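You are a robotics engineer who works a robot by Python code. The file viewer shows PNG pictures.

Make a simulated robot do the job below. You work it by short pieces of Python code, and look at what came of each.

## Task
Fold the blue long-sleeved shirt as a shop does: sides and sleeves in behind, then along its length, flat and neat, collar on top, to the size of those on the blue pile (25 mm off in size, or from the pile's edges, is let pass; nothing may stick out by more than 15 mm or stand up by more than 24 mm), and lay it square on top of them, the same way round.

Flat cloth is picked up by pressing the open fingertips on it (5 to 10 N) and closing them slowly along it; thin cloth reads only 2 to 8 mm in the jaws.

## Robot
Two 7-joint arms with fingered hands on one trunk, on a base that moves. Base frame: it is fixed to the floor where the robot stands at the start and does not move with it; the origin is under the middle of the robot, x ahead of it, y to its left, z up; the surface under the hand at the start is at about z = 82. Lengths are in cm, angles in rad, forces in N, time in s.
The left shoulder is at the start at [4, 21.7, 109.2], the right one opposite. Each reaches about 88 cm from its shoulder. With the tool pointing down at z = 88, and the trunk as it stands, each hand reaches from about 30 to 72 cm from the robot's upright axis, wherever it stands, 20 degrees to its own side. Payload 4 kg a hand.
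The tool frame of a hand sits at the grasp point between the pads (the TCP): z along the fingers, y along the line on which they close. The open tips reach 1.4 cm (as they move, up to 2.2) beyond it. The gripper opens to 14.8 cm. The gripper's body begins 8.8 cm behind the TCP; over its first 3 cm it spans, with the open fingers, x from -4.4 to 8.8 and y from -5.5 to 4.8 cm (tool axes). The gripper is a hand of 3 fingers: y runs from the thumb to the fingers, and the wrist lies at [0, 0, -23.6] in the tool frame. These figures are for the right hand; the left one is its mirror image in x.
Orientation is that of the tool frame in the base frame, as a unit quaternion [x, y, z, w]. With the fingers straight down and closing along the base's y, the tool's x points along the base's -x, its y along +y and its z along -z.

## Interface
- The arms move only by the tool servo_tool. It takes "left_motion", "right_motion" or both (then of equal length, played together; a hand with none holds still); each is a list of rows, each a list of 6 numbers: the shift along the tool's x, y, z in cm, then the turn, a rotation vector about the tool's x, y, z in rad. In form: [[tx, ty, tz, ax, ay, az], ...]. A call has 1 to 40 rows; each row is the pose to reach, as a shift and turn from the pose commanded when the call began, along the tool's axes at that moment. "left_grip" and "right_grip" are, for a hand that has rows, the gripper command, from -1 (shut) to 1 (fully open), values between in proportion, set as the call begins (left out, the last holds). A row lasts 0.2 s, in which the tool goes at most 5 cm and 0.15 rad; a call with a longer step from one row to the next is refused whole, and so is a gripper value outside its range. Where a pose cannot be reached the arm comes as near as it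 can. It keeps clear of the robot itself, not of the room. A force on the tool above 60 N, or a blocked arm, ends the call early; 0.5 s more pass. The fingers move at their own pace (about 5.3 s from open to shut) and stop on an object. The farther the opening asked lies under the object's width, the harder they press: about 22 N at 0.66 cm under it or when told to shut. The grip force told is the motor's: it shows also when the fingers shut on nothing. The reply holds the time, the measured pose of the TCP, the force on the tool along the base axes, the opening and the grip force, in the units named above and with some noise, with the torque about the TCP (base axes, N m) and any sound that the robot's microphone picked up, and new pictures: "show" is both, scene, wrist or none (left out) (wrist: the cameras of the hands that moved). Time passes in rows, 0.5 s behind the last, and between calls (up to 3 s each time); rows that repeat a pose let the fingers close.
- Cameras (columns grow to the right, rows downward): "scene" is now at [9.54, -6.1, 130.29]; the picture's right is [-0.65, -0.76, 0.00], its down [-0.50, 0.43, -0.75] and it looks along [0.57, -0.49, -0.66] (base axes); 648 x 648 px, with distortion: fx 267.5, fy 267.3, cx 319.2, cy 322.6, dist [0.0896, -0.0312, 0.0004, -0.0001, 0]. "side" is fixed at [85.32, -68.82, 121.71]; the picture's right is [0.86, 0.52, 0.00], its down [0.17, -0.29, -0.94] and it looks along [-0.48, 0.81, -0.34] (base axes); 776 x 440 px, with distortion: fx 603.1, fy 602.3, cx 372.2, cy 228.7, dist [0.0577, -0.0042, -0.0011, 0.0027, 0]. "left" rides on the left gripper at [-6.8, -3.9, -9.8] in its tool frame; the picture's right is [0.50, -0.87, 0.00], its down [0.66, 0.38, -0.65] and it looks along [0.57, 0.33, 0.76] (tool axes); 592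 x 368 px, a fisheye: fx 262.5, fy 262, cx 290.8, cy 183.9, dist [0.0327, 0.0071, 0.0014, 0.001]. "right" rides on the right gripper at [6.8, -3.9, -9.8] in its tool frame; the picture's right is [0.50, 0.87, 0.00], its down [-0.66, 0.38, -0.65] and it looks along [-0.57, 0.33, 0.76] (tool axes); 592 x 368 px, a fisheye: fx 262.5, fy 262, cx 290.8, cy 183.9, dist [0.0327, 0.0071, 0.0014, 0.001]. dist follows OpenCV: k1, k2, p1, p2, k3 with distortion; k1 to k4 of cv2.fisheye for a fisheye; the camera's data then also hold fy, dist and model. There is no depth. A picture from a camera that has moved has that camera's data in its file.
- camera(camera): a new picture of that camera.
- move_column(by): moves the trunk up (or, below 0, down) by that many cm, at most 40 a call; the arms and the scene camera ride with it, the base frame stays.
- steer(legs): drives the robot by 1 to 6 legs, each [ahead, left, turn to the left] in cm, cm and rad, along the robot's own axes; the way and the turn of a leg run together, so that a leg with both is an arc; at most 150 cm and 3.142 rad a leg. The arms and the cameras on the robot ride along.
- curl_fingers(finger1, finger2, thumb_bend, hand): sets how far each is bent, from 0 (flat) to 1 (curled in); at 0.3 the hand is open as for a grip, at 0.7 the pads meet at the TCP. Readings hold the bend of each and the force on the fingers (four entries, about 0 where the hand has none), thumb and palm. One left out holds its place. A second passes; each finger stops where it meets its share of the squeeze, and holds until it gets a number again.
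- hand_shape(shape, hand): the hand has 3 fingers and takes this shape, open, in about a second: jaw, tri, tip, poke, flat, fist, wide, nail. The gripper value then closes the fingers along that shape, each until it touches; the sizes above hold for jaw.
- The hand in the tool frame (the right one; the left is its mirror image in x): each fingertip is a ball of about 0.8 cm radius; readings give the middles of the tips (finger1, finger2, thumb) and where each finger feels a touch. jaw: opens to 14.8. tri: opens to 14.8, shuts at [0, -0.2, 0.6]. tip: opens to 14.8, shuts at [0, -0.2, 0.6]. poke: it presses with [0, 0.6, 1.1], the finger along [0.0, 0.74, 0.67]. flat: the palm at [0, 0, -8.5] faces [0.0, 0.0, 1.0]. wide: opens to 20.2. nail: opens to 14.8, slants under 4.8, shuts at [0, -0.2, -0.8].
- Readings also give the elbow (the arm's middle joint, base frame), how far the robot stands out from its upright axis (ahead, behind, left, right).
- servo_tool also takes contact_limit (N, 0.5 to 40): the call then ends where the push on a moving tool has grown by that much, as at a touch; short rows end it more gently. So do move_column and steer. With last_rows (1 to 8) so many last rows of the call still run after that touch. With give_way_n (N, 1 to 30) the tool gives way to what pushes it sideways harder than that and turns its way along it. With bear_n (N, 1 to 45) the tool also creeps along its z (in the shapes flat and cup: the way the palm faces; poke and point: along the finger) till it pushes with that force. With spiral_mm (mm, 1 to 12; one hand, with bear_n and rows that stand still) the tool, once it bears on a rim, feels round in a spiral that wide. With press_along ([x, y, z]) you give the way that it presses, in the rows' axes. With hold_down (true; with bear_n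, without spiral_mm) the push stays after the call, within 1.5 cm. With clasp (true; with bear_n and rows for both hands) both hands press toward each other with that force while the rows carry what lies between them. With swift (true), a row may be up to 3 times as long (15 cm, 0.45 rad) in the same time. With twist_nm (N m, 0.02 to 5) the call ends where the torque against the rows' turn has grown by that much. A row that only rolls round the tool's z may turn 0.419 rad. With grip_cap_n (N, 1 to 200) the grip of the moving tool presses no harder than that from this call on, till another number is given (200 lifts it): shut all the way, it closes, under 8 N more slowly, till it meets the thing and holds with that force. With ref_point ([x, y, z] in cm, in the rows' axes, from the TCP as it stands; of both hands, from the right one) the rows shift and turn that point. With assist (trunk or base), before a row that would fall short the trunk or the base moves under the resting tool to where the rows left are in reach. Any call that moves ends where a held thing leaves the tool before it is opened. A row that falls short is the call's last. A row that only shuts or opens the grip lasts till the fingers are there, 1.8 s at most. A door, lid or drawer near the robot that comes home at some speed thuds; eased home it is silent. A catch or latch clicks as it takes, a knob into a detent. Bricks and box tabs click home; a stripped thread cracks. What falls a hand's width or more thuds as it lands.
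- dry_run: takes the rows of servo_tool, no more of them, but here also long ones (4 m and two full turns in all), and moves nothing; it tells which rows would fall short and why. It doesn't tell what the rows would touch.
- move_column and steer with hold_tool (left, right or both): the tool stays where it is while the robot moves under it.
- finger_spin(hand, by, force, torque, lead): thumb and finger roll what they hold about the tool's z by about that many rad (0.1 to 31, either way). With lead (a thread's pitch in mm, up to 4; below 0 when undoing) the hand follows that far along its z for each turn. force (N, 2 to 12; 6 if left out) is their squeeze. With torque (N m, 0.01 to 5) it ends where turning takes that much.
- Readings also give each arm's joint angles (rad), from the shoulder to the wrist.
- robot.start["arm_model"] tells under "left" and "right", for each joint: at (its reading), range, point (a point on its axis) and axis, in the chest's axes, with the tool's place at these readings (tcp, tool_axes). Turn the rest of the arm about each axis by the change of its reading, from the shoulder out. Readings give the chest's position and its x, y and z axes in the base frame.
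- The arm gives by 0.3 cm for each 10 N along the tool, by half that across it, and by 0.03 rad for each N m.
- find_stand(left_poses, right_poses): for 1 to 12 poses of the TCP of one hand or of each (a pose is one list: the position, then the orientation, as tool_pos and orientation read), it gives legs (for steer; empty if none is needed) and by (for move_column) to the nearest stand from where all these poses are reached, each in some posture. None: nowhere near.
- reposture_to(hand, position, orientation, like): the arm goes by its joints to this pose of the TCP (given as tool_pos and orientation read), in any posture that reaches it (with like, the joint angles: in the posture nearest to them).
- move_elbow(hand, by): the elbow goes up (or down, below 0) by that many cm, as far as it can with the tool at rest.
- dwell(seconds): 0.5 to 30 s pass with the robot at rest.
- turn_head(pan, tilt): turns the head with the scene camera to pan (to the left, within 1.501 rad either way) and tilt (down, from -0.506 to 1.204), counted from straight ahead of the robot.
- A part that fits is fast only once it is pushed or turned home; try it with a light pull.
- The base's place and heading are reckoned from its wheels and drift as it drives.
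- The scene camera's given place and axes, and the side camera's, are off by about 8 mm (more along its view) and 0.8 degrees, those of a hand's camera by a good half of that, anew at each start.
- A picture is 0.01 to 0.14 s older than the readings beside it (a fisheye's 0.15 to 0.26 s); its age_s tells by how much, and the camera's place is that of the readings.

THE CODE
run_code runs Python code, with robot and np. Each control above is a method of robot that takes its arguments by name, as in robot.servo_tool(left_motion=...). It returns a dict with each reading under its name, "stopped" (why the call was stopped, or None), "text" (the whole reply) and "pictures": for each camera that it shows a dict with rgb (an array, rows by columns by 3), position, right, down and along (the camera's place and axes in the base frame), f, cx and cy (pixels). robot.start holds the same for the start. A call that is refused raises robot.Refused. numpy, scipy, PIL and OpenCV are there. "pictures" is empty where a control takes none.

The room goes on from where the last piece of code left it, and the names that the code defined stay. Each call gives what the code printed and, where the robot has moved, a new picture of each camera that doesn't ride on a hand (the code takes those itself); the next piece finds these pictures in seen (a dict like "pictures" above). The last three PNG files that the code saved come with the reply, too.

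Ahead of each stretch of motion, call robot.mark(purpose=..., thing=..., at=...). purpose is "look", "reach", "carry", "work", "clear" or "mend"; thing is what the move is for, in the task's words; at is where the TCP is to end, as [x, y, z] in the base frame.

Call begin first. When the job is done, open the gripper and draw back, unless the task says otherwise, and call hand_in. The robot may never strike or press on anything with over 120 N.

Request:
begin()

```text
The code runs in /workdir/runs/start0.
time: 0.0
left_tool_pos: [44.42, 8.7, 106.93]
left_orientation: [0.0, 1.0, 0.001, 0.0]
left_ft_force: [0.0, 0.0, 0.0]
left_moment: [0.0, 0.0, 0.0]
left_width: 14.78
left_grip_force: 0.1
left_shape: jaw
left_bend: [0.3, 0.3, 0.3]
left_finger forces: [0.0, 0.0, 0.0, 0.0, 0.0, 0.1]
left_fingertips: [[-7.15, 4.08, 0.58], [7.03, 4.1, 0.53], [-0.01, -8.23, 0.56]]
left_joint angles: [2.087, 0.438, -1.599, 1.712, -1.792, 2.086, -0.983]
left_elbow: [33.9, 34.5, 126.0]
right_tool_pos: [37.42, -25.44, 107.46]
right_orientation: [0.0, 1.0, 0.001, -0.001]
right_ft_force: [0.0, 0.0, 0.0]
right_moment: [0.0, 0.0, 0.0]
right_width: 14.78
right_grip_force: 0.1
right_shape: jaw
right_bend: [0.3, 0.3, 0.3]
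right_finger forces: [0.1, 0.0, 0.0, 0.1, 0.0, 0.0]
right_fingertips: [[7.14, 4.16, 0.64], [-7.11, 4.1, 0.54], [-0.04, -8.18, 0.58]]
right_joint angles: [1.962, 0.902, -1.299, 2.026, -2.1, 2.562, 1.798]
right_elbow: [26.7, -48.5, 119.4]
trunk travel left (down, up): [-26.1, 24.4]
robot x, y, heading: [-0.11, 0.31, 0.001]
stands out: [54.0, 28.0, 40.0, 56.0]
chest position: [0.46, -0.09, 109.08]
chest axes: [[1.0, 0.0, -0.0042], [0.0, 1.0, 0.0009], [0.0042, -0.0009, 1.0]]
head pan, tilt: [-0.709, 0.717]
at 0 s; pictures: scene, side
```

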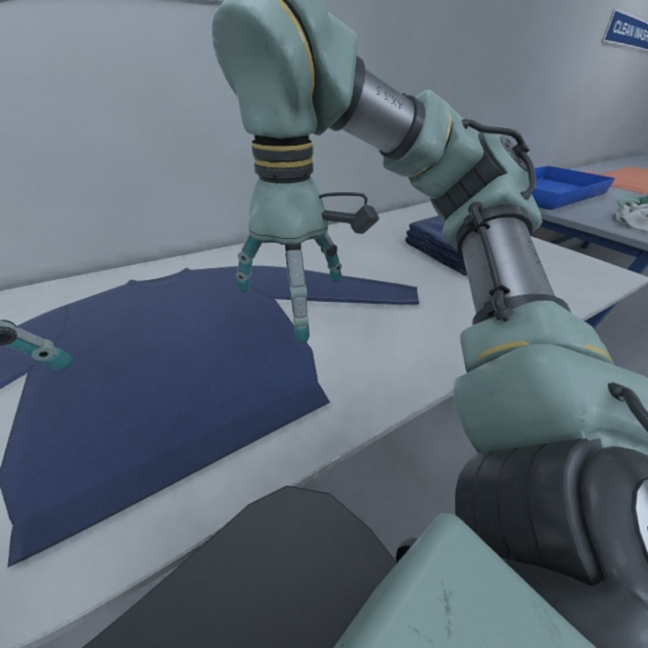

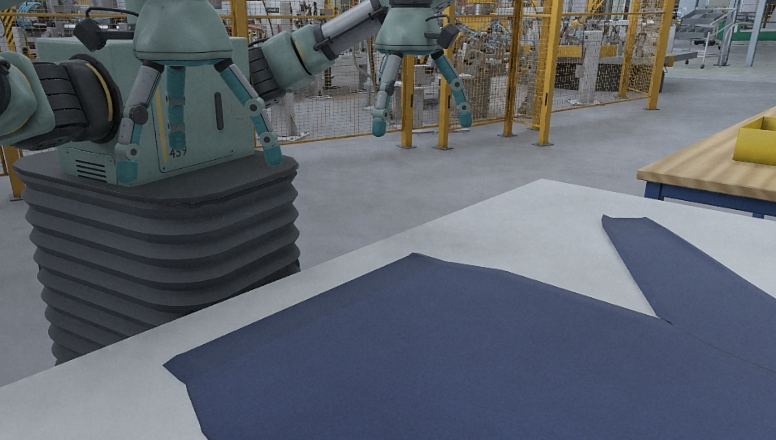

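```python
import numpy as np, cv2, json
from PIL import Image
print(robot.start.keys())
for k,v in robot.start.items():
    if k not in ('pictures','text'): print(k, v)
P={}
for c in ['scene','side','left','right']:
    r=robot.camera(camera=c)
    P[c]=r['pictures'][c]
    print(c,{k:v for k,v in P[c].items() if k!='rgb'})
Image.fromarray(P['left']['rgb']).resize((1184,736)).save('l.png')
Image.fromarray(P['right']['rgb']).resize((1184,736)).save('r.png')
Image.fromarray(P['scene']['rgb']).resize((1296,1296)).save('s.png')
```

```text
dict_keys(['stopped', 'text', 'time', 'left_tool_pos', 'left_orientation', 'left_ft_force', 'left_moment', 'left_width', 'left_grip_force', 'left_shape', 'left_bend', 'left_finger forces', 'left_fingertips', 'left_joint angles', 'left_elbow', 'right_tool_pos', 'right_orientation', 'right_ft_force', 'right_moment', 'right_width', 'right_grip_force', 'right_shape', 'right_bend', 'right_finger forces', 'right_fingertips', 'right_joint angles', 'right_elbow', 'trunk travel left (down, up)', 'robot x, y, heading', 'stands out', 'chest position', 'chest axes', 'head pan, tilt', 'pictures', 'arm_model'])
stopped None
time 0.0
left_tool_pos [44.42, 8.7, 106.93]
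left_orientation [0.0, 1.0, 0.001, 0.0]
left_ft_force [0.0, 0.0, 0.0]
left_moment [0.0, 0.0, 0.0]
left_width 14.78
left_grip_force 0.1
left_shape jaw
left_bend [0.3, 0.3, 0.3]
left_finger forces [0.0, 0.0, 0.0, 0.0, 0.0, 0.1]
left_fingertips [[-7.15, 4.08, 0.58], [7.03, 4.1, 0.53], [-0.01, -8.23, 0.56]]
left_joint angles [2.087, 0.438, -1.599, 1.712, -1.792, 2.086, -0.983]
left_elbow [33.9, 34.5, 126.0]
right_tool_pos [37.42, -25.44, 107.46]
right_orientation [0.0, 1.0, 0.001, -0.001]
right_ft_force [0.0, 0.0, 0.0]
right_moment [0.0, 0.0, 0.0]
right_width 14.78
right_grip_force 0.1
right_shape jaw
right_bend [0.3, 0.3, 0.3]
right_finger forces [0.1, 0.0, 0.0, 0.1, 0.0, 0.0]
right_fingertips [[7.14, 4.16, 0.64], [-7.11, 4.1, 0.54], [-0.04, -8.18, 0.58]]
right_joint angles [1.962, 0.902, -1.299, 2.026, -2.1, 2.562, 1.798]
right_elbow [26.7, -48.5, 119.4]
trunk travel left (down, up) [-26.1, 24.4]
robot x, y, heading [-0.11, 0.31, 0.001]
stands out [54.0, 28.0, 40.0, 56.0]
chest position [0.46, -0.09, 109.08]
chest axes [[1.0, 0.0, -0.0042], [0.0, 1.0, 0.0009], [0.0042, -0.0009, 1.0]]
head pan, tilt [-0.709, 0.717]
arm_model {'left': {'at': [2.08654, 0.43878, -1.59959, 1.71234, -1.79228, 2.08532, -0.98262], 'range': [[-1.15192, 2.96706], [-0.40143, 2.56563], [-2.56563, 2.56563], [0.03491, 2.51327], [-2.86234, 2.86234], [-2.86234, 2.86234], [-3.00197, 3.00197]], 'point': [[3.54, 14.73, 0.08], [3.54, 21.75, 0.08], [12.15, 26.41, 5.0], [33.39, 34.56, 17.06], [38.27, 26.95, 19.55], [43.33, 8.89, 21.85], [43.38, 8.89, 16.35]], 'axis': [[0.0, -1.0, 0.0009], [-0.4969, 0.0007, 0.8678], [-0.7856, -0.4252, -0.4494], [0.4861, 0.0253, -0.8736], [-0.2681, 0.9557, -0.1215], [0.4761, 0.7209, 0.5035], [-0.0078, 0.0006, 1.0]], 'slides': [False, False, False, False, False, False, False], 'tcp':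 [43.52, 8.88, -1.72], 'tool_axes': [[-1.0, -0.0006, -0.0078], [-0.0006, 1.0, -0.0006], [0.0078, -0.0006, -1.0]]}, 'right': {'at': [1.96245, 0.90234, -1.29783, 2.02598, -2.09998, 2.56214, 1.79699], 'range': [[-1.15192, 2.96706], [-0.40143, 2.56563], [-2.56563, 2.56563], [0.03491, 2.51327], [-2.86234, 2.86234], [-2.86234, 2.86234], [-3.00197, 3.00197]], 'point': [[3.54, -14.55, 0.11], [3.54, -21.56, 0.12], [9.81, -30.16, 2.74], [26.21, -48.42, 10.49], [31.04, -41.91, 15.22], [36.36, -25.26, 22.39], [36.4, -25.26, 16.89]], 'axis': [[0.0, -1.0, 0.0009], [0.3855, -0.0008, -0.9227], [0.5719, -0.7845, 0.2396], [-0.5665, -0.1665, 0.8071], [0.2814, 0.8814, 0.3793], [-0.1905, 0.844, -0.5014], [0.0068, 0.0001, -1.0]], 'slides': [False, False, False, False, False, False, False], 'tcp': [36.52, -25.26, -1.18], 'tool_axes': [[-1.0, 0.0003, -0.0068], [0.0003, 1.0, 0.0001], [0.0068, 0.0001, -1.0]]}}
scene {'position': array([  9.54,  -6.1 , 130.29]), 'right': array([-0.6504, -0.7596,  0.0021]), 'down': array([-0.5024,  0.4281, -0.7513]), 'along': array([ 0.5698, -0.4896, -0.66  ]), 'f': 267.5, 'cx': 319.2, 'cy': 322.6, 'fy': 267.3, 'dist': array([ 0.0896, -0.0312,  0.0004, -0.0001,  0.    ]), 'model': 'radial', 'age_s': 0.029}
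side {'position': array([ 85.32, -68.82, 121.71]), 'right': array([0.8569, 0.5154, 0.    ]), 'down': array([ 0.1745, -0.2901, -0.9409]), 'along': array([-0.485 ,  0.8063, -0.3386]), 'f': 603.1, 'cx': 372.2, 'cy': 228.7, 'fy': 602.3, 'dist': array([ 0.0577, -0.0042, -0.0011,  0.0027,  0.    ]), 'model': 'radial', 'age_s': 0.07}
left {'position': array([ 51.22,   4.76, 116.77]), 'right': array([-0.4992, -0.8665,  0.001 ]), 'down': array([-0.6554,  0.3784,  0.6537]), 'along': array([-0.5668,  0.3257, -0.7568]), 'f': 262.5, 'cx': 290.8, 'cy': 183.9, 'fy': 262.0, 'dist': array([0.0327, 0.0071, 0.0014, 0.001 ]), 'model': 'fisheye', 'age_s': 0.234}
right {'position': array([ 30.58, -29.45, 117.2 ]), 'right': array([-4.999e-01,  8.661e-01,  5.000e-04]), 'down': array([0.6564, 0.3785, 0.6526]), 'along': array([ 0.5651,  0.3266, -0.7577]), 'f': 262.5, 'cx': 290.8, 'cy': 183.9, 'fy': 262.0, 'dist': array([0.0327, 0.0071, 0.0014, 0.001 ]), 'model': 'fisheye', 'age_s': 0.226}
at 0 s; pictures: l.png, r.png, s.png
```

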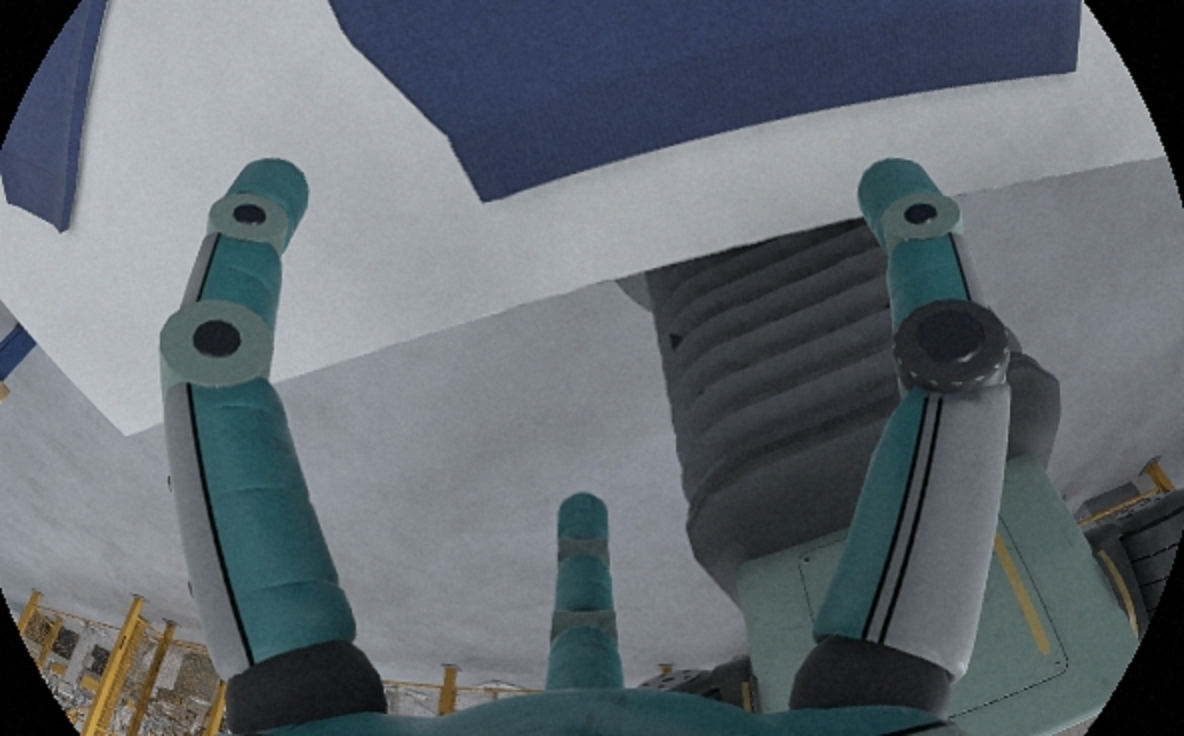

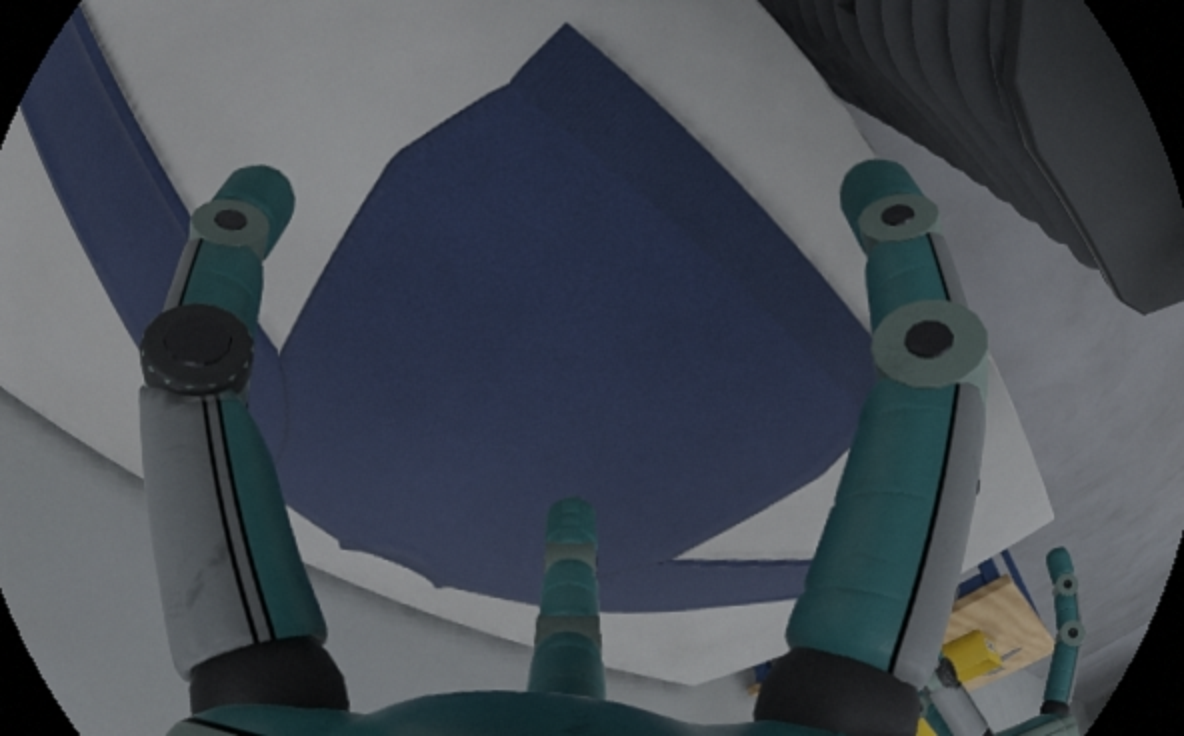

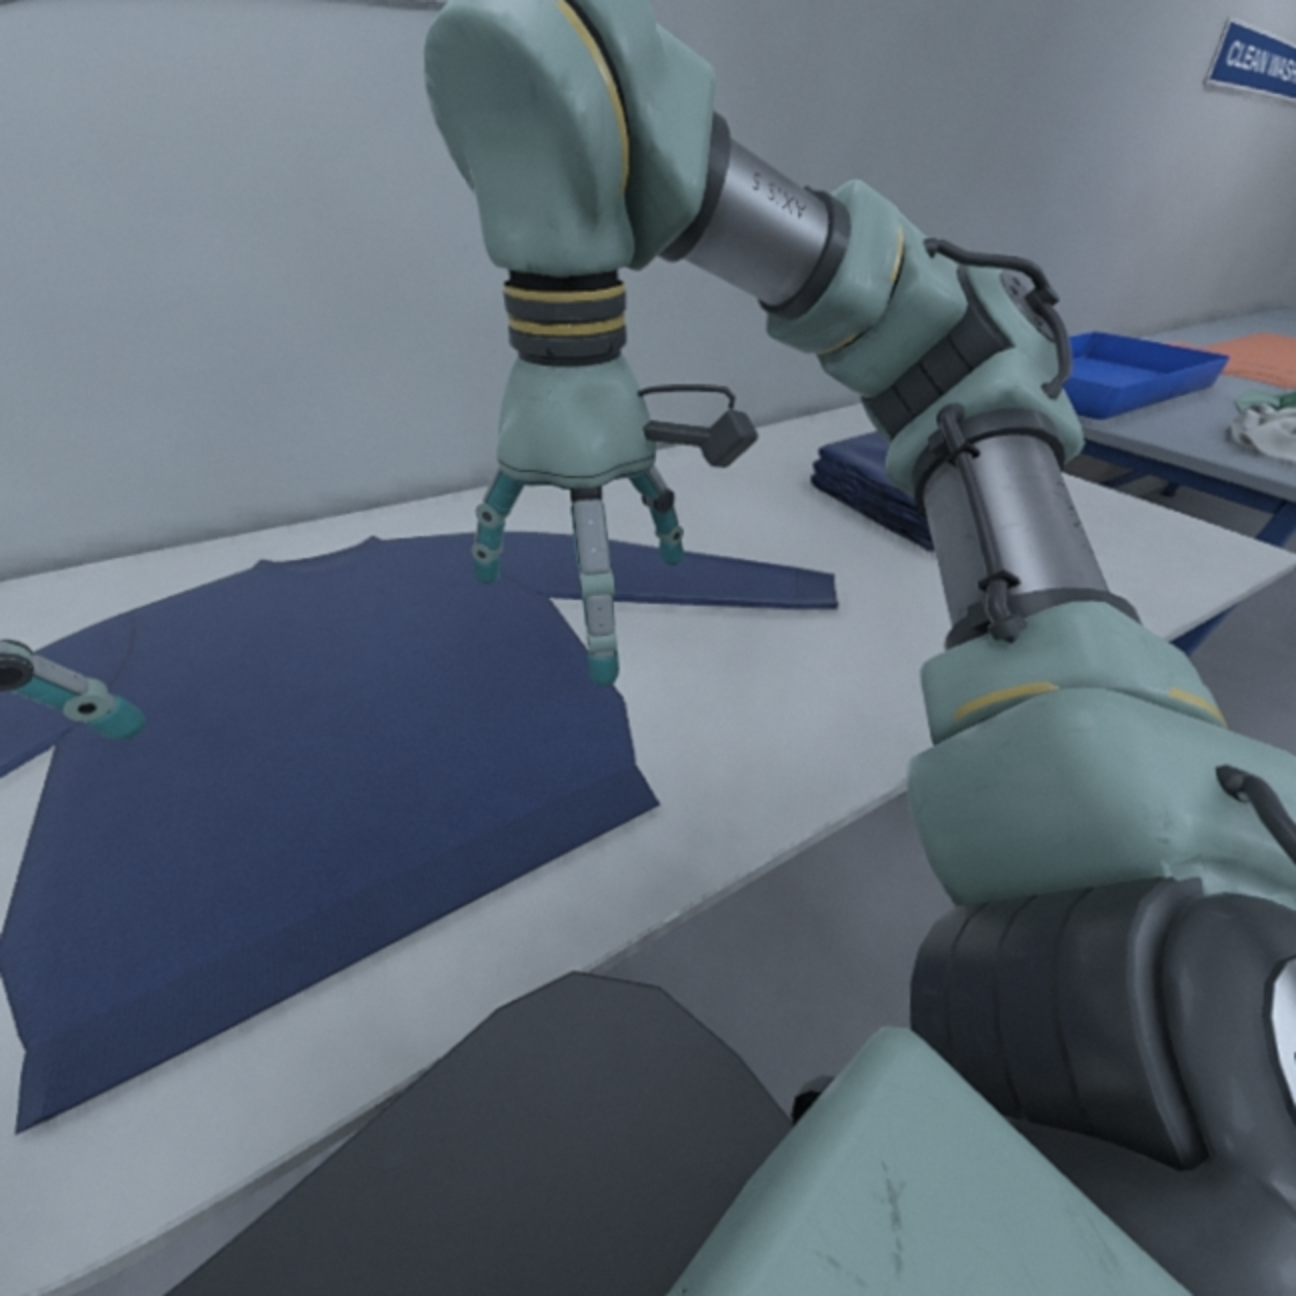

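```python
from scipy.spatial.transform import Rotation as Rot
from PIL import ImageDraw
def KK(p): return np.array([[p['f'],0,p['cx']],[0,p.get('fy',p['f']),p['cy']],[0,0,1.]])
def RR(p): return np.array([p['right'],p['down'],p['along']],float)
def proj(p,X):
    X=np.asarray(X,float).reshape(-1,3)
    c=(X-np.array(p['position']))@RR(p).T
    d=np.array(p['dist'],float)
    if p['model']=='fisheye':
        r=np.hypot(c[:,0],c[:,1]); th=np.arctan2(r,c[:,2])
        td=th*(1+d[0]*th**2+d[1]*th**4+d[2]*th**6+d[3]*th**8)
        x=c[:,0]/np.maximum(r,1e-9)*td; y=c[:,1]/np.maximum(r,1e-9)*td
        ok=th<1.3
    else:
        z=np.maximum(c[:,2],1e-6)
        a=c[:,0]/z;b=c[:,1]/z;r2=a*a+b*b
        k=1+d[0]*r2+d[1]*r2**2+d[4]*r2**3
        x=a*k+2*d[2]*a*b+d[3]*(r2+2*a*a); y=b*k+d[2]*(r2+2*b*b)+2*d[3]*a*b
        ok=(c[:,2]>0)&(r2<3.0)
    uv=np.stack([p['f']*x+p['cx'],p.get('fy',p['f'])*y+p['cy']],1)
    uv[~ok]=-1000
    return uv
def ray(p,uv):
    uv=np.asarray(uv,float).reshape(-1,1,2)
    d=np.array(p['dist'],float)
    if p['model']=='fisheye': n=cv2.fisheye.undistortPoints(uv,KK(p),d)
    else: n=cv2.undistortPointsIter(uv,KK(p),d,None,None,(3,100,1e-9))
    n=n.reshape(-1,2)
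    v=np.c_[n,np.ones(len(n))]@RR(p)
    return v/np.linalg.norm(v,axis=1,keepdims=True)
def unp(p,uv,z=82):
    v=ray(p,uv); o=np.array(p['position'],float)
    return o+v*((z-o[2])/v[:,2:3])
def tri(obs):
    A=np.zeros((3,3));b=np.zeros(3)
    for p,uv in obs:
        v=ray(p,uv)[0];M=np.eye(3)-np.outer(v,v);A+=M;b+=M@np.array(p['position'])
    X=np.linalg.solve(A,b)
    return X,[np.round(proj(p,X)[0]-np.array(uv),1) for p,uv in obs]
def ortho(p,xr=(15,115),yr=(-130,80),z=82,s=6,grid=10,gain=1.0,gamma=1.0):
    # up = +x, left=+y
    xs=np.arange(xr[1],xr[0],-1/s); ys=np.arange(yr[1],yr[0],-1/s)
    Y,X=np.meshgrid(ys,xs)
    uv=proj(p,np.c_[X.ravel(),Y.ravel(),np.full(X.size,z)]).astype(np.float32)
    im=cv2.remap(p['rgb'],uv[:,0].reshape(X.shape),uv[:,1].reshape(X.shape),cv2.INTER_CUBIC)
    im=np.clip(255*(im/255.)**gamma*gain,0,255).astype(np.uint8)
    I=Image.fromarray(im);D=ImageDraw.Draw(I,'RGBA')
    if grid:
        for x in range(int(np.ceil(xr[0]/grid)*grid),int(xr[1])+1,grid):
            v=(xr[1]-x)*s;D.line([(0,v),(I.width,v)],fill=(255,255,0,70));D.text((2,v),str(x),fill=(255,0,0,255))
        for y in range(int(np.ceil(yr[0]/grid)*grid),int(yr[1])+1,grid):
            u=(yr[1]-y)*s;D.line([(u,0),(u,I.height)],fill=(255,255,0,70));D.text((u+2,2),str(y),fill=(255,0,0,255))
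    return I
def stack(ims,horiz=False):
    a=[np.array(i) for i in ims]
    return Image.fromarray(np.concatenate(a,1 if horiz else 0))
def crop(p,box,k=4,gain=1.0,gamma=1.0):
    im=np.clip(255*(p['rgb']/255.)**gamma*gain,0,255).astype(np.uint8)
    return Image.fromarray(im).crop(box).resize(((box[2]-box[0])*k,(box[3]-box[1])*k),Image.BICUBIC)
P0=dict(P)
stack([ortho(P['scene']),ortho(P['side'])]).save('a.png')
stack([ortho(P['left']),ortho(P['right'])]).save('b.png')
# triangulate hem corners
print(tri([(P['scene'],(329.5,402)),(P['side'],(163,364)),(P['right'],(283.5,11))]))
print(tri([(P['scene'],(8,566.5)),(P['side'],(413,253)),(P['left'],(241.5,101))]))
```

```text
(array([ 32.15067598, -28.43364997,  81.79527776]), [array([ 0.1, -4.6]), array([0.3, 4.4]), array([ 7.9, -2.3])])
(array([41.2294824 , 19.22974499, 81.648863  ]), [array([10.9, -7.4]), array([2.5, 1. ]), array([-2.6,  8.2])])
at 0 s; pictures: a.png, b.png
```

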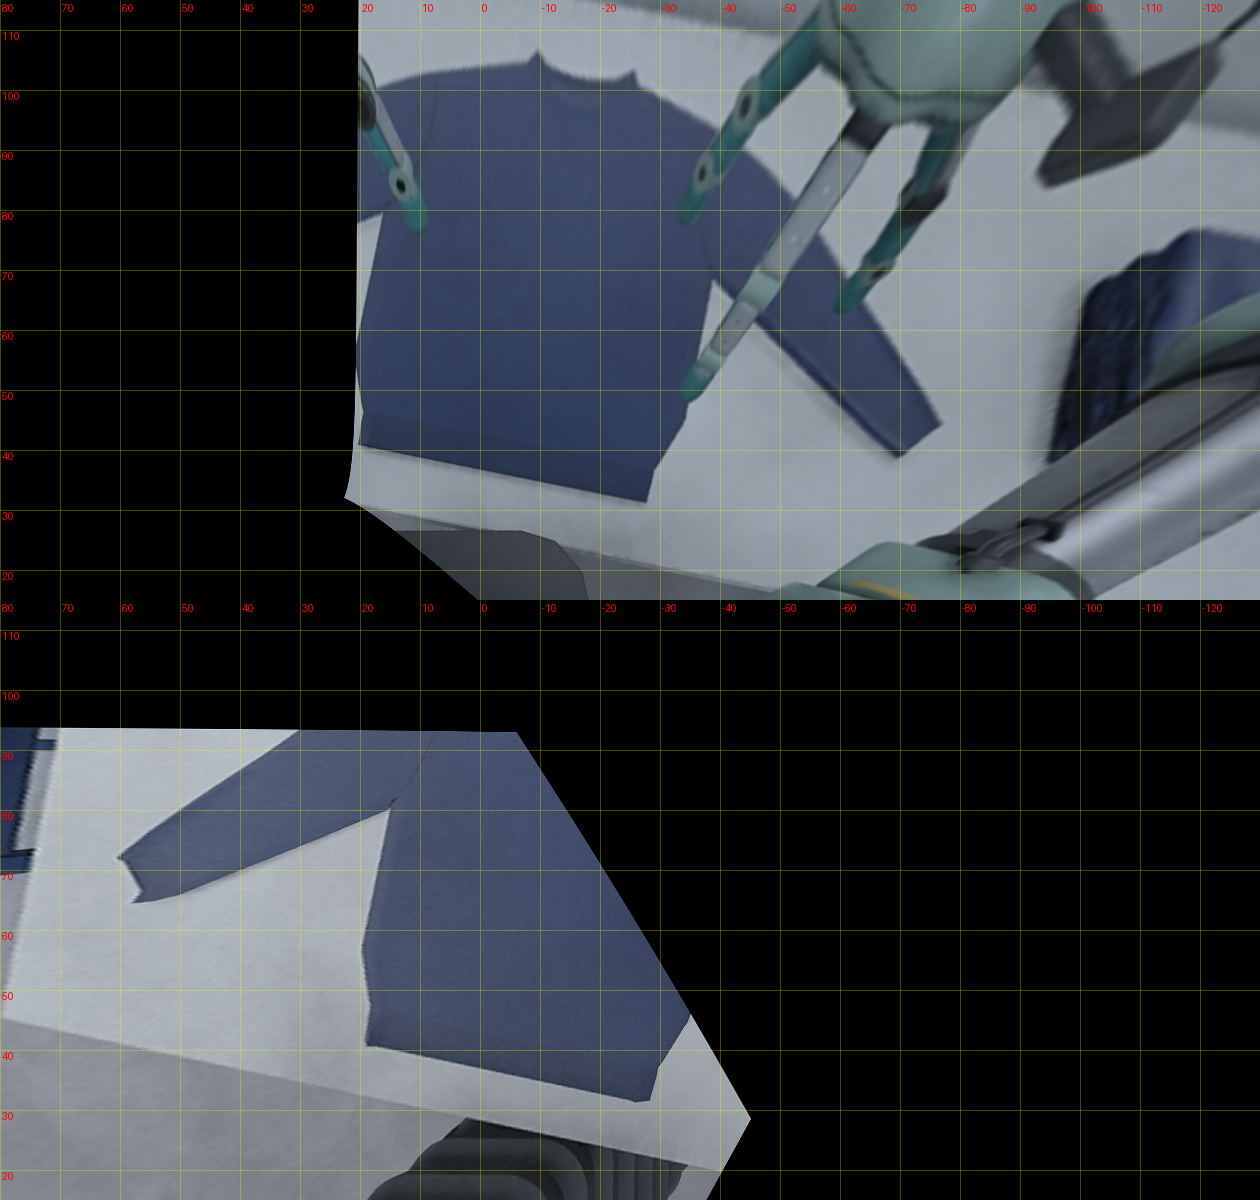

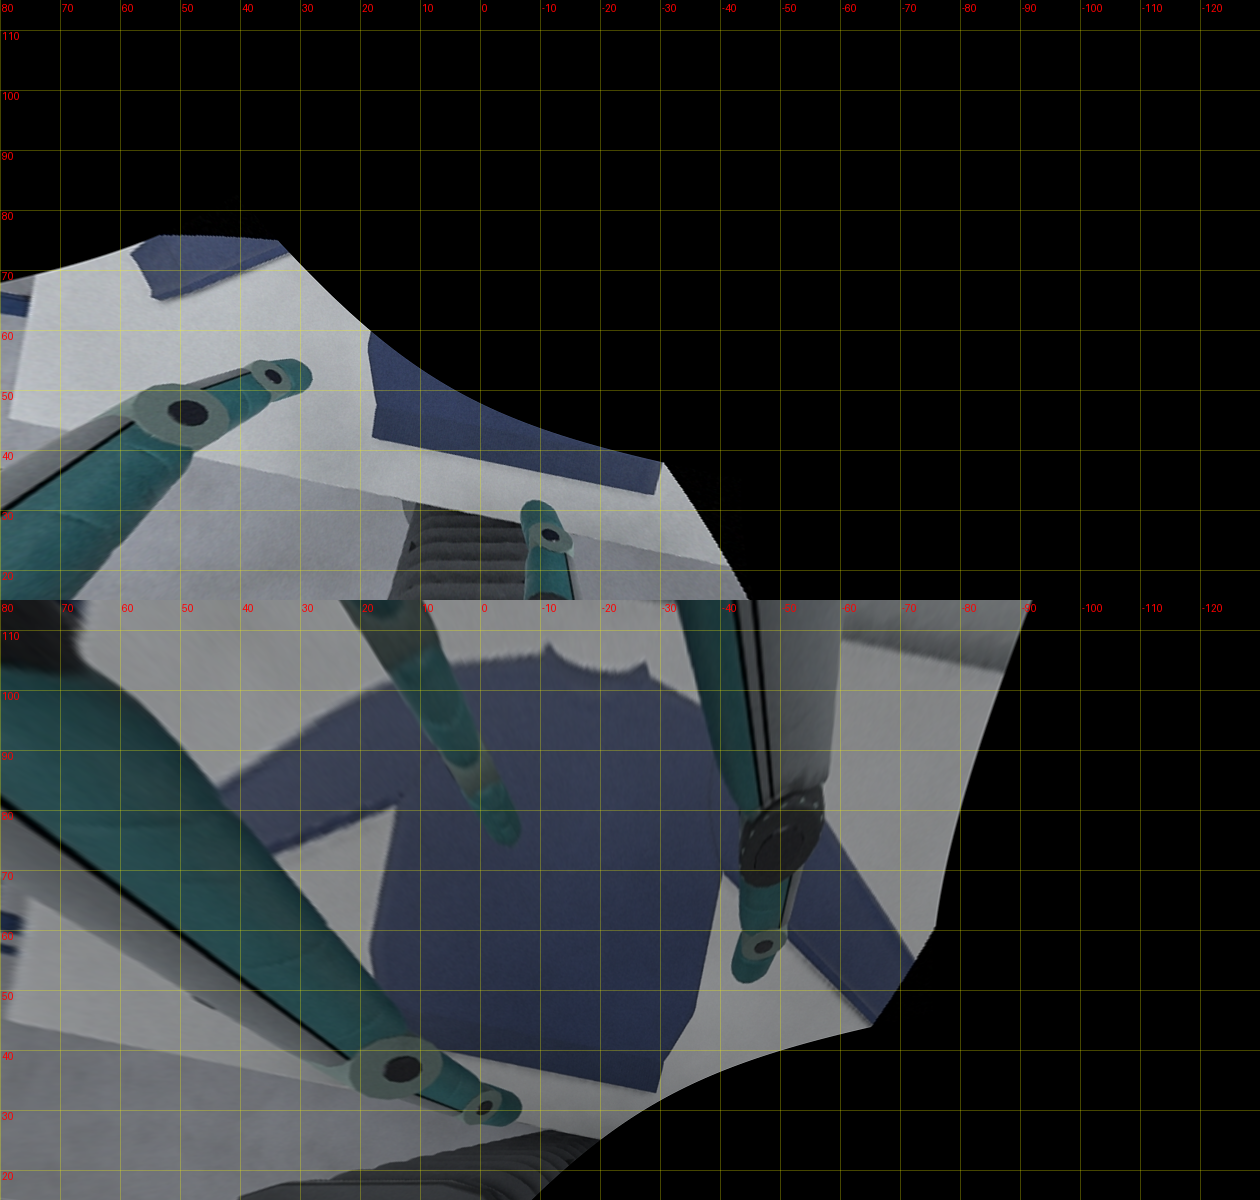

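```python
import datetime
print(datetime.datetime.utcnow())
def avg(c,n=8):
    ps=[robot.camera(camera=c)['pictures'][c] for i in range(n)]
    p=dict(ps[-1]);p['rgb']=np.mean([q['rgb'].astype(float) for q in ps],0).round().astype(np.uint8);return p
P0={c:avg(c) for c in ['scene','side','left','right']}
crop(P0['scene'],(100,245,240,325),8,gain=1.8).save('a.png')
crop(P0['scene'],(390,190,500,300),8,gain=1.3,gamma=0.7).save('b.png')
crop(P0['side'],(0,0,776,440),2).save('c.png')
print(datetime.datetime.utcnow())
```

```text
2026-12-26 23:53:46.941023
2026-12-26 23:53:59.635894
at 0 s; pictures: a.png, b.png, c.png
```

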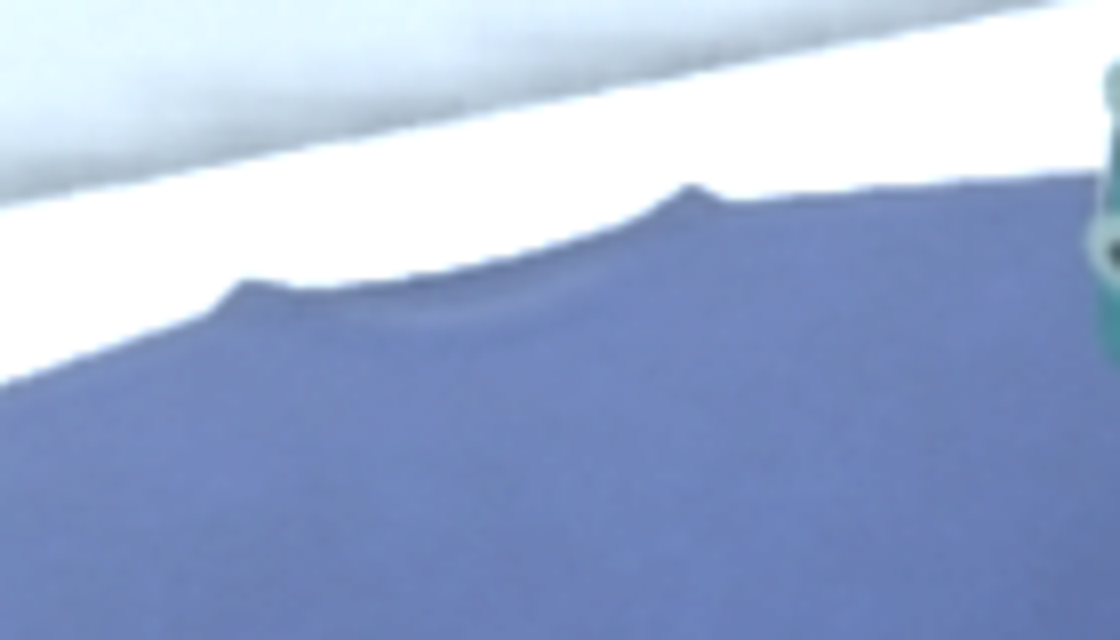

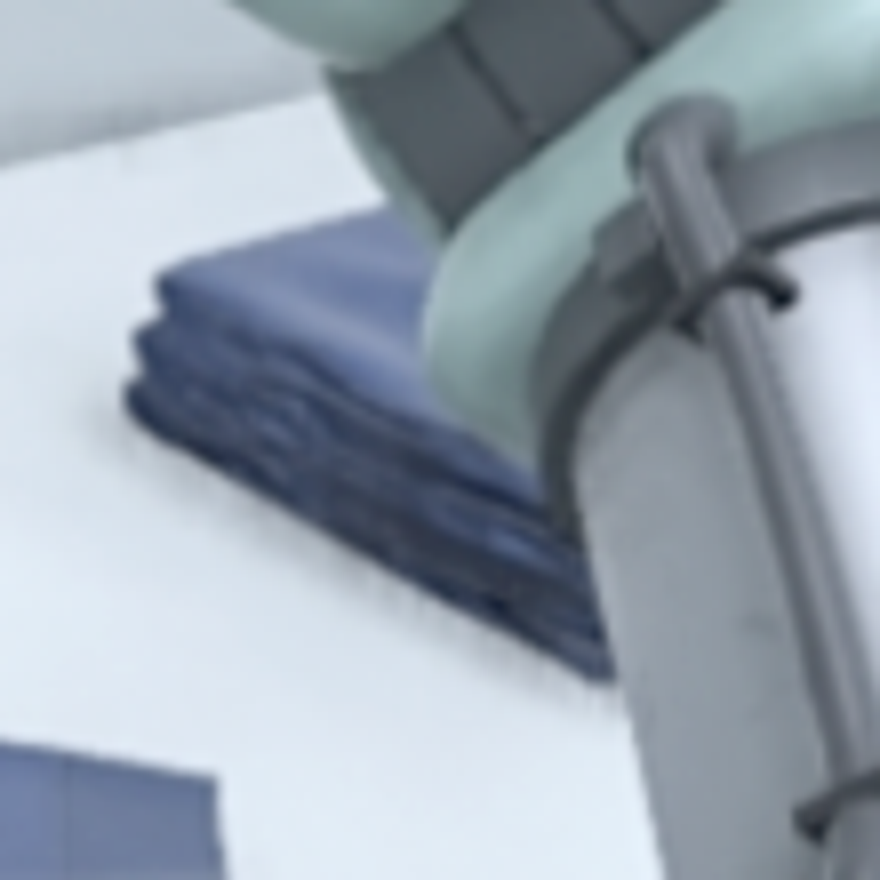

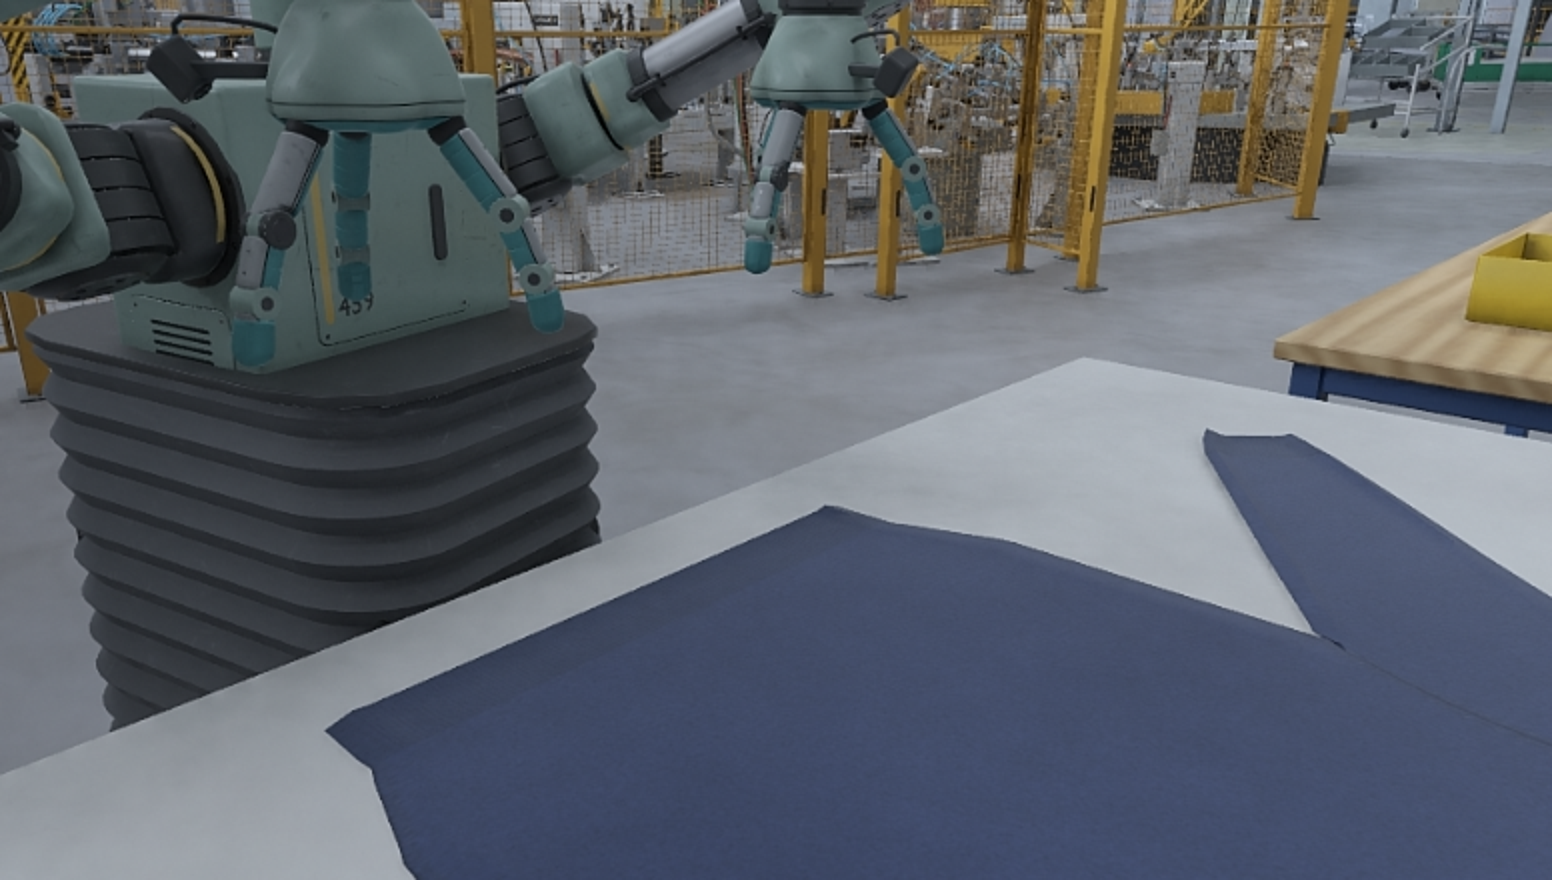

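```python
import shutil,os
print(shutil.which('gcc'),shutil.which('cc'),os.cpu_count())
try:
    import numba; print('numba')
except Exception as e: print(e)
ps=P0['side'];pc=P0['scene'];pl=P0['left'];pr=P0['right']
# table front edge
for nm,p,uv in [('side',ps,[(0,387),(300,270.5),(542,179)]),('scene',pc,[(20,647),(300,484),(452,395),(647,286)]),('left',pl,[(63,217.5),(145,190),(310,139.5),(425,110),(580,78.5)])]:
    X=unp(p,uv);c=np.polyfit(X[:,1],X[:,0],1);print(nm,X.round(1)[:,:2].tolist(),np.degrees(np.arctan(c[0])),c[1])
# column top
for z in [95,96,97,98,99]:
    print(z,unp(ps,[(13,166),(160,202),(180,203),(205,200),(298,163),(285,155)],z).round(1)[:,:2].tolist())
    print('   ',unp(pc,[(250,505),(288,486),(330,493),(370,527),(85,647)],z).round(1)[:,:2].tolist())
for z in [15,20,25,30]:
    print(z,unp(pl,[(308,141),(314,148),(324,154)],z).round(1)[:,:2].tolist())
crop(pl,(280,100,560,320),4,gamma=0.7).save('a.png')
crop(pc,(380,260,648,560),4,gamma=0.7).save('b.png')
```

```text
None None 2
No module named 'numba'
side [[19.8, -40.2], [28.7, 2.4], [45.9, 79.1]] 12.363421118111631 28.456796657292223
scene [[30.9, 20.3], [23.6, -14.2], [16.4, -48.0], [-0.3, -128.4]] 11.842027726551256 26.558405319324546
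left [[45.3, 78.3], [38.2, 45.4], [31.5, 12.6], [27.9, -5.6], [20.7, -40.7]] 11.624779194512579 29.017321672722012
95 [[-25.4, -10.1], [14.1, -11.4], [17.0, -10.3], [19.0, -7.3], [16.4, 18.8], [10.1, 22.8]]
    [[21.8, -6.7], [20.5, -10.9], [16.9, -14.1], [11.9, -15.2], [21.8, 8.5]]
96 [[-21.2, -12.3], [16.7, -13.6], [19.5, -12.5], [21.5, -9.6], [19.0, 15.5], [12.9, 19.4]]
    [[21.5, -6.7], [20.2, -10.7], [16.7, -13.9], [11.9, -15.0], [21.5, 8.1]]
97 [[-17.1, -14.5], [19.4, -15.7], [22.1, -14.6], [23.9, -11.9], [21.5, 12.2], [15.7, 15.9]]
    [[21.1, -6.6], [19.9, -10.6], [16.5, -13.6], [11.8, -14.7], [21.1, 7.7]]
98 [[-12.9, -16.7], [22.1, -17.9], [24.6, -16.8], [26.4, -14.2], [24.1, 9.0], [18.5, 12.5]]
    [[20.8, -6.6], [19.6, -10.5], [16.2, -13.4], [11.7, -14.5], [20.8, 7.3]]
99 [[-8.8, -18.9], [24.7, -20.0], [27.2, -19.0], [28.9, -16.5], [26.7, 5.7], [21.3, 9.1]]
    [[20.4, -6.6], [19.3, -10.3], [16.0, -13.2], [11.7, -14.2], [20.5, 6.9]]
15 [[-6.6, 29.0], [-11.3, 28.3], [-16.7, 25.7]]
20 [[-3.8, 27.8], [-8.3, 27.2], [-13.3, 24.7]]
25 [[-0.9, 26.6], [-5.2, 26.0], [-10.0, 23.7]]
30 [[1.9, 25.4], [-2.1, 24.9], [-6.7, 22.7]]
at 0 s; pictures: a.png, b.png
```

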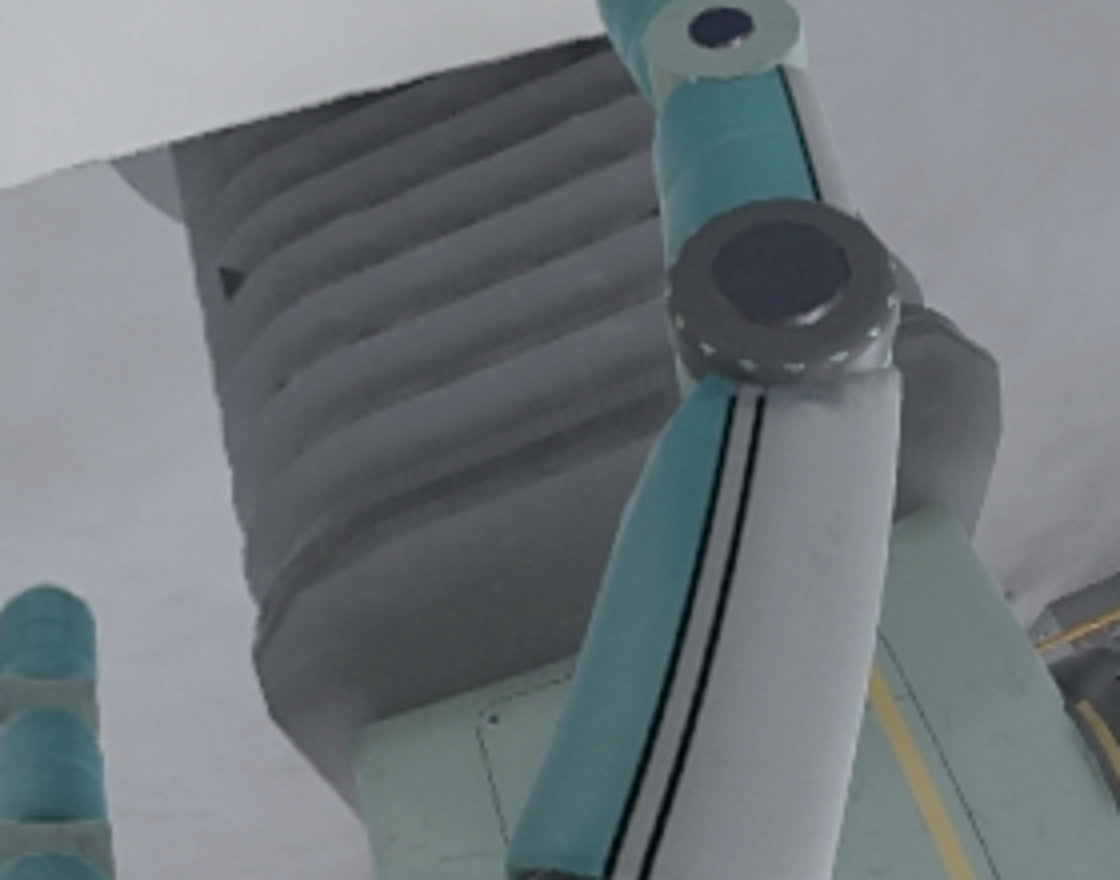

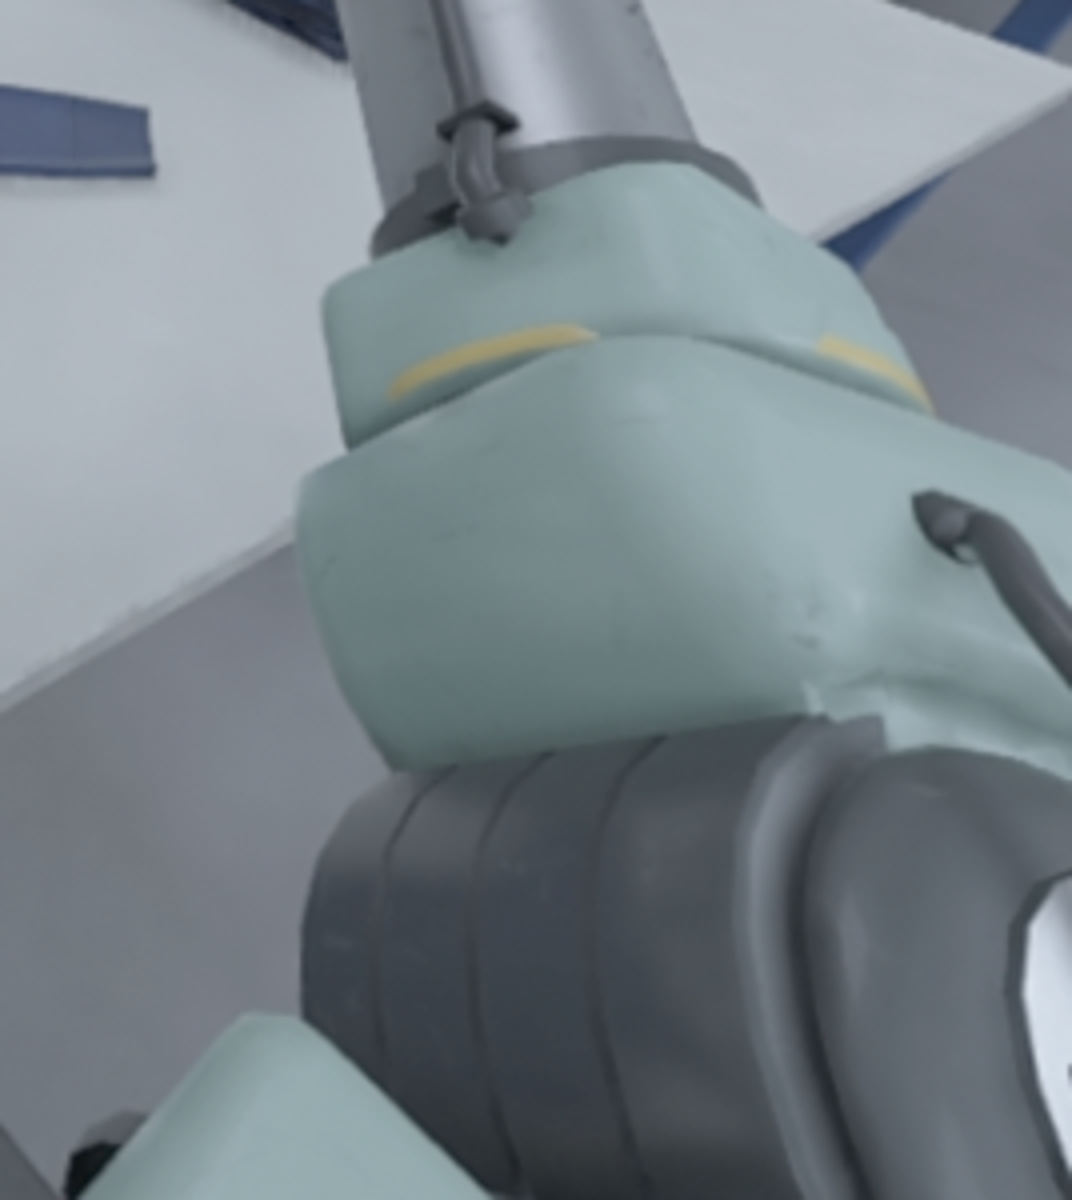

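```python
from scipy.spatial.transform import Slerp
from scipy.interpolate import CubicSpline, PchipInterpolator
ANG=np.radians(-11.7)
eu=np.array([np.cos(ANG),np.sin(ANG),0]); ev=np.array([-np.sin(ANG),np.cos(ANG),0]); ez=np.array([0,0,1.])
OT=np.array([27.6,-3.0,0])   # table frame: u from the front edge, v to the left of the shirt's middle
def T(u,v,z): return OT+u*eu+v*ev+z*ez
def iT(X):
    X=np.asarray(X,float)-OT; return np.stack([X@eu,X@ev,X[...,2]],-1)
RT=Rot.from_rotvec([0,0,ANG])
R0=Rot.from_quat([0,1,0,0])
def ori(yaw=0,tilt=0,az=0):
    "tool down, tool y along table v turned by yaw (deg); then fingers leaned by tilt toward azimuth az (deg, table frame)"
    d=np.array([np.cos(np.radians(az)),np.sin(np.radians(az)),0])
    return RT*Rot.from_rotvec(np.cross([0,0,-1],d)*np.radians(tilt))*Rot.from_rotvec([0,0,np.radians(yaw)])*R0
S=dict(robot.start); LOG=[]
def upd(r):
    global S
    S={**S,**{k:v for k,v in r.items() if k!='pictures'}}; LOG.append({k:v for k,v in r.items() if k!='pictures'}); return r
def pose(h): return np.array(S[h+'_tool_pos'],float),Rot.from_quat(S[h+'_orientation'])
def torows(h,ps,Rs,p0=None):
    p,R=p0 or pose(h)
    return [list(map(float,np.r_[R.inv().apply(np.array(a)-p),(R.inv()*b).as_rotvec()])) for a,b in zip(ps,Rs)]
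def ease(n,a=0.25):
    t=(np.arange(n)+0.5)/n; v=np.minimum(1,np.minimum(t,1-t)/a); v=np.sin(v*np.pi/2); c=np.cumsum(v); return c/c[-1]
def curve(h,wps,tt=None,p0=None):
    p,R=p0 or pose(h)
    pts=np.array([p]+[w[0] for w in wps]); Rs=[R]
    for w in wps: Rs.append(w[1] if w[1] is not None else Rs[-1])
    if tt is None:
        d=np.array([max(np.linalg.norm(pts[i+1]-pts[i]),30*(Rs[i].inv()*Rs[i+1]).magnitude(),1e-3) for i in range(len(wps))]); tt=np.cumsum(d)/d.sum()
    tt=np.r_[0,tt]
    return PchipInterpolator(tt,pts),Slerp(tt,Rot.concatenate(Rs))
def plan(step=3.5,rstep=0.12,tt=None,nmin=2,**hw):
    cs={h:curve(h,w,tt) for h,w in hw.items()}
    for n in range(nmin,200):
        t=np.clip(np.r_[0,ease(n)],0,1); ok=True
        for h,(f,g) in cs.items():
            R=g(t)
            if np.linalg.norm(np.diff(f(t),axis=0),axis=1).max()>step or (R[:-1].inv()*R[1:]).magnitude().max()>rstep: ok=False
        if ok: break
    return {h+'_motion':torows(h,f(t[1:]),g(t[1:])) for h,(f,g) in cs.items()}
def tips(h):
    p,R=pose(h); return p+R.apply(np.array(S[h+'_fingertips']))
def rep():
    print('t',S['time'],'stopped',S['stopped'],'base',S['robot x, y, heading'],'chest z',S['chest position'][2])
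    for h in ['left','right']:
        print(h,'uvz',iT(S[h+'_tool_pos']).round(2),'F',S[h+'_ft_force'],'w',S[h+'_width'],'gf',S[h+'_grip_force'],'ff',S[h+'_finger forces'],'q',np.round(S[h+'_joint angles'],2),'elb',iT(S[h+'_elbow']).round(0))
        print('   tips',iT(tips(h)).round(2).tolist())
def go(rows,**kw):
    r=upd(robot.servo_tool(**rows,**kw)); return r
def orthoT(p,ur=(-10,90),vr=(-80,80),z=82,s=8,grid=10,gain=1.0,gamma=1.0):
    us=np.arange(ur[1],ur[0],-1/s); vs=np.arange(vr[1],vr[0],-1/s)
    V,U=np.meshgrid(vs,us)
    X=OT+U.reshape(-1,1)*eu+V.reshape(-1,1)*ev+z*ez
    uv=proj(p,X).astype(np.float32)
    im=cv2.remap(p['rgb'],uv[:,0].reshape(U.shape),uv[:,1].reshape(U.shape),cv2.INTER_CUBIC)
    im=np.clip(255*(im/255.)**gamma*gain,0,255).astype(np.uint8)
    I=Image.fromarray(im);D=ImageDraw.Draw(I,'RGBA')
    if grid:
        for x in range(int(np.ceil(ur[0]/grid)*grid),int(ur[1])+1,grid):
            v=(ur[1]-x)*s;D.line([(0,v),(I.width,v)],fill=(255,255,0,60));D.text((2,v),str(x),fill=(255,0,0,255))
        for y in range(int(np.ceil(vr[0]/grid)*grid),int(vr[1])+1,grid):
            u=(vr[1]-y)*s;D.line([(u,0),(u,I.height)],fill=(255,255,0,60));D.text((u+2,2),str(y),fill=(255,0,0,255))
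    return I
stack([orthoT(P0['scene'],ur=(-5,85),s=7),orthoT(P0['right'],ur=(-5,85),s=7,gain=1.4)]).save('a.png')
rows=plan(left=[(T(23,18,86),ori(0))],right=[(T(23,-14,86),ori(0))])
print(len(rows['left_motion']),robot.dry_run(**rows)['text'])
rep()
```

```text
9 every row is in reach
left fingertips at the last pose, as now bent (base frame): [[61.4, 12.6, 85.5], [47.5, 15.5, 85.5], [52.0, 2.0, 85.5]]
right fingertips at the last pose, as now bent (base frame): [[41.1, -15.9, 85.5], [55.0, -18.7, 85.6], [45.5, -29.3, 85.5]]
t 0.0 stopped None base [-0.11, 0.31, 0.001] chest z 109.08
left uvz [ 14.1   14.87 106.93] F [0.0, 0.0, 0.0] w 14.78 gf 0.1 ff [0.0, 0.0, 0.0, 0.0, 0.0, 0.1] q [ 2.09  0.44 -1.6   1.71 -1.79  2.09 -0.98] elb [ -1.  38. 126.]
   tips [[20.27, 20.31, 106.36], [6.38, 17.46, 106.41], [15.78, 6.81, 106.35]]
right uvz [ 14.17 -19.98 107.46] F [0.0, 0.0, 0.0] w 14.78 gf 0.1 ff [0.1, 0.0, 0.0, 0.1, 0.0, 0.0] q [ 1.96  0.9  -1.3   2.03 -2.1   2.56  1.8 ] elb [  8. -45. 119.]
   tips [[6.33, -17.36, 106.84], [20.3, -14.52, 106.91], [15.86, -27.98, 106.86]]
at 0 s; pictures: scene, side, a.png
```

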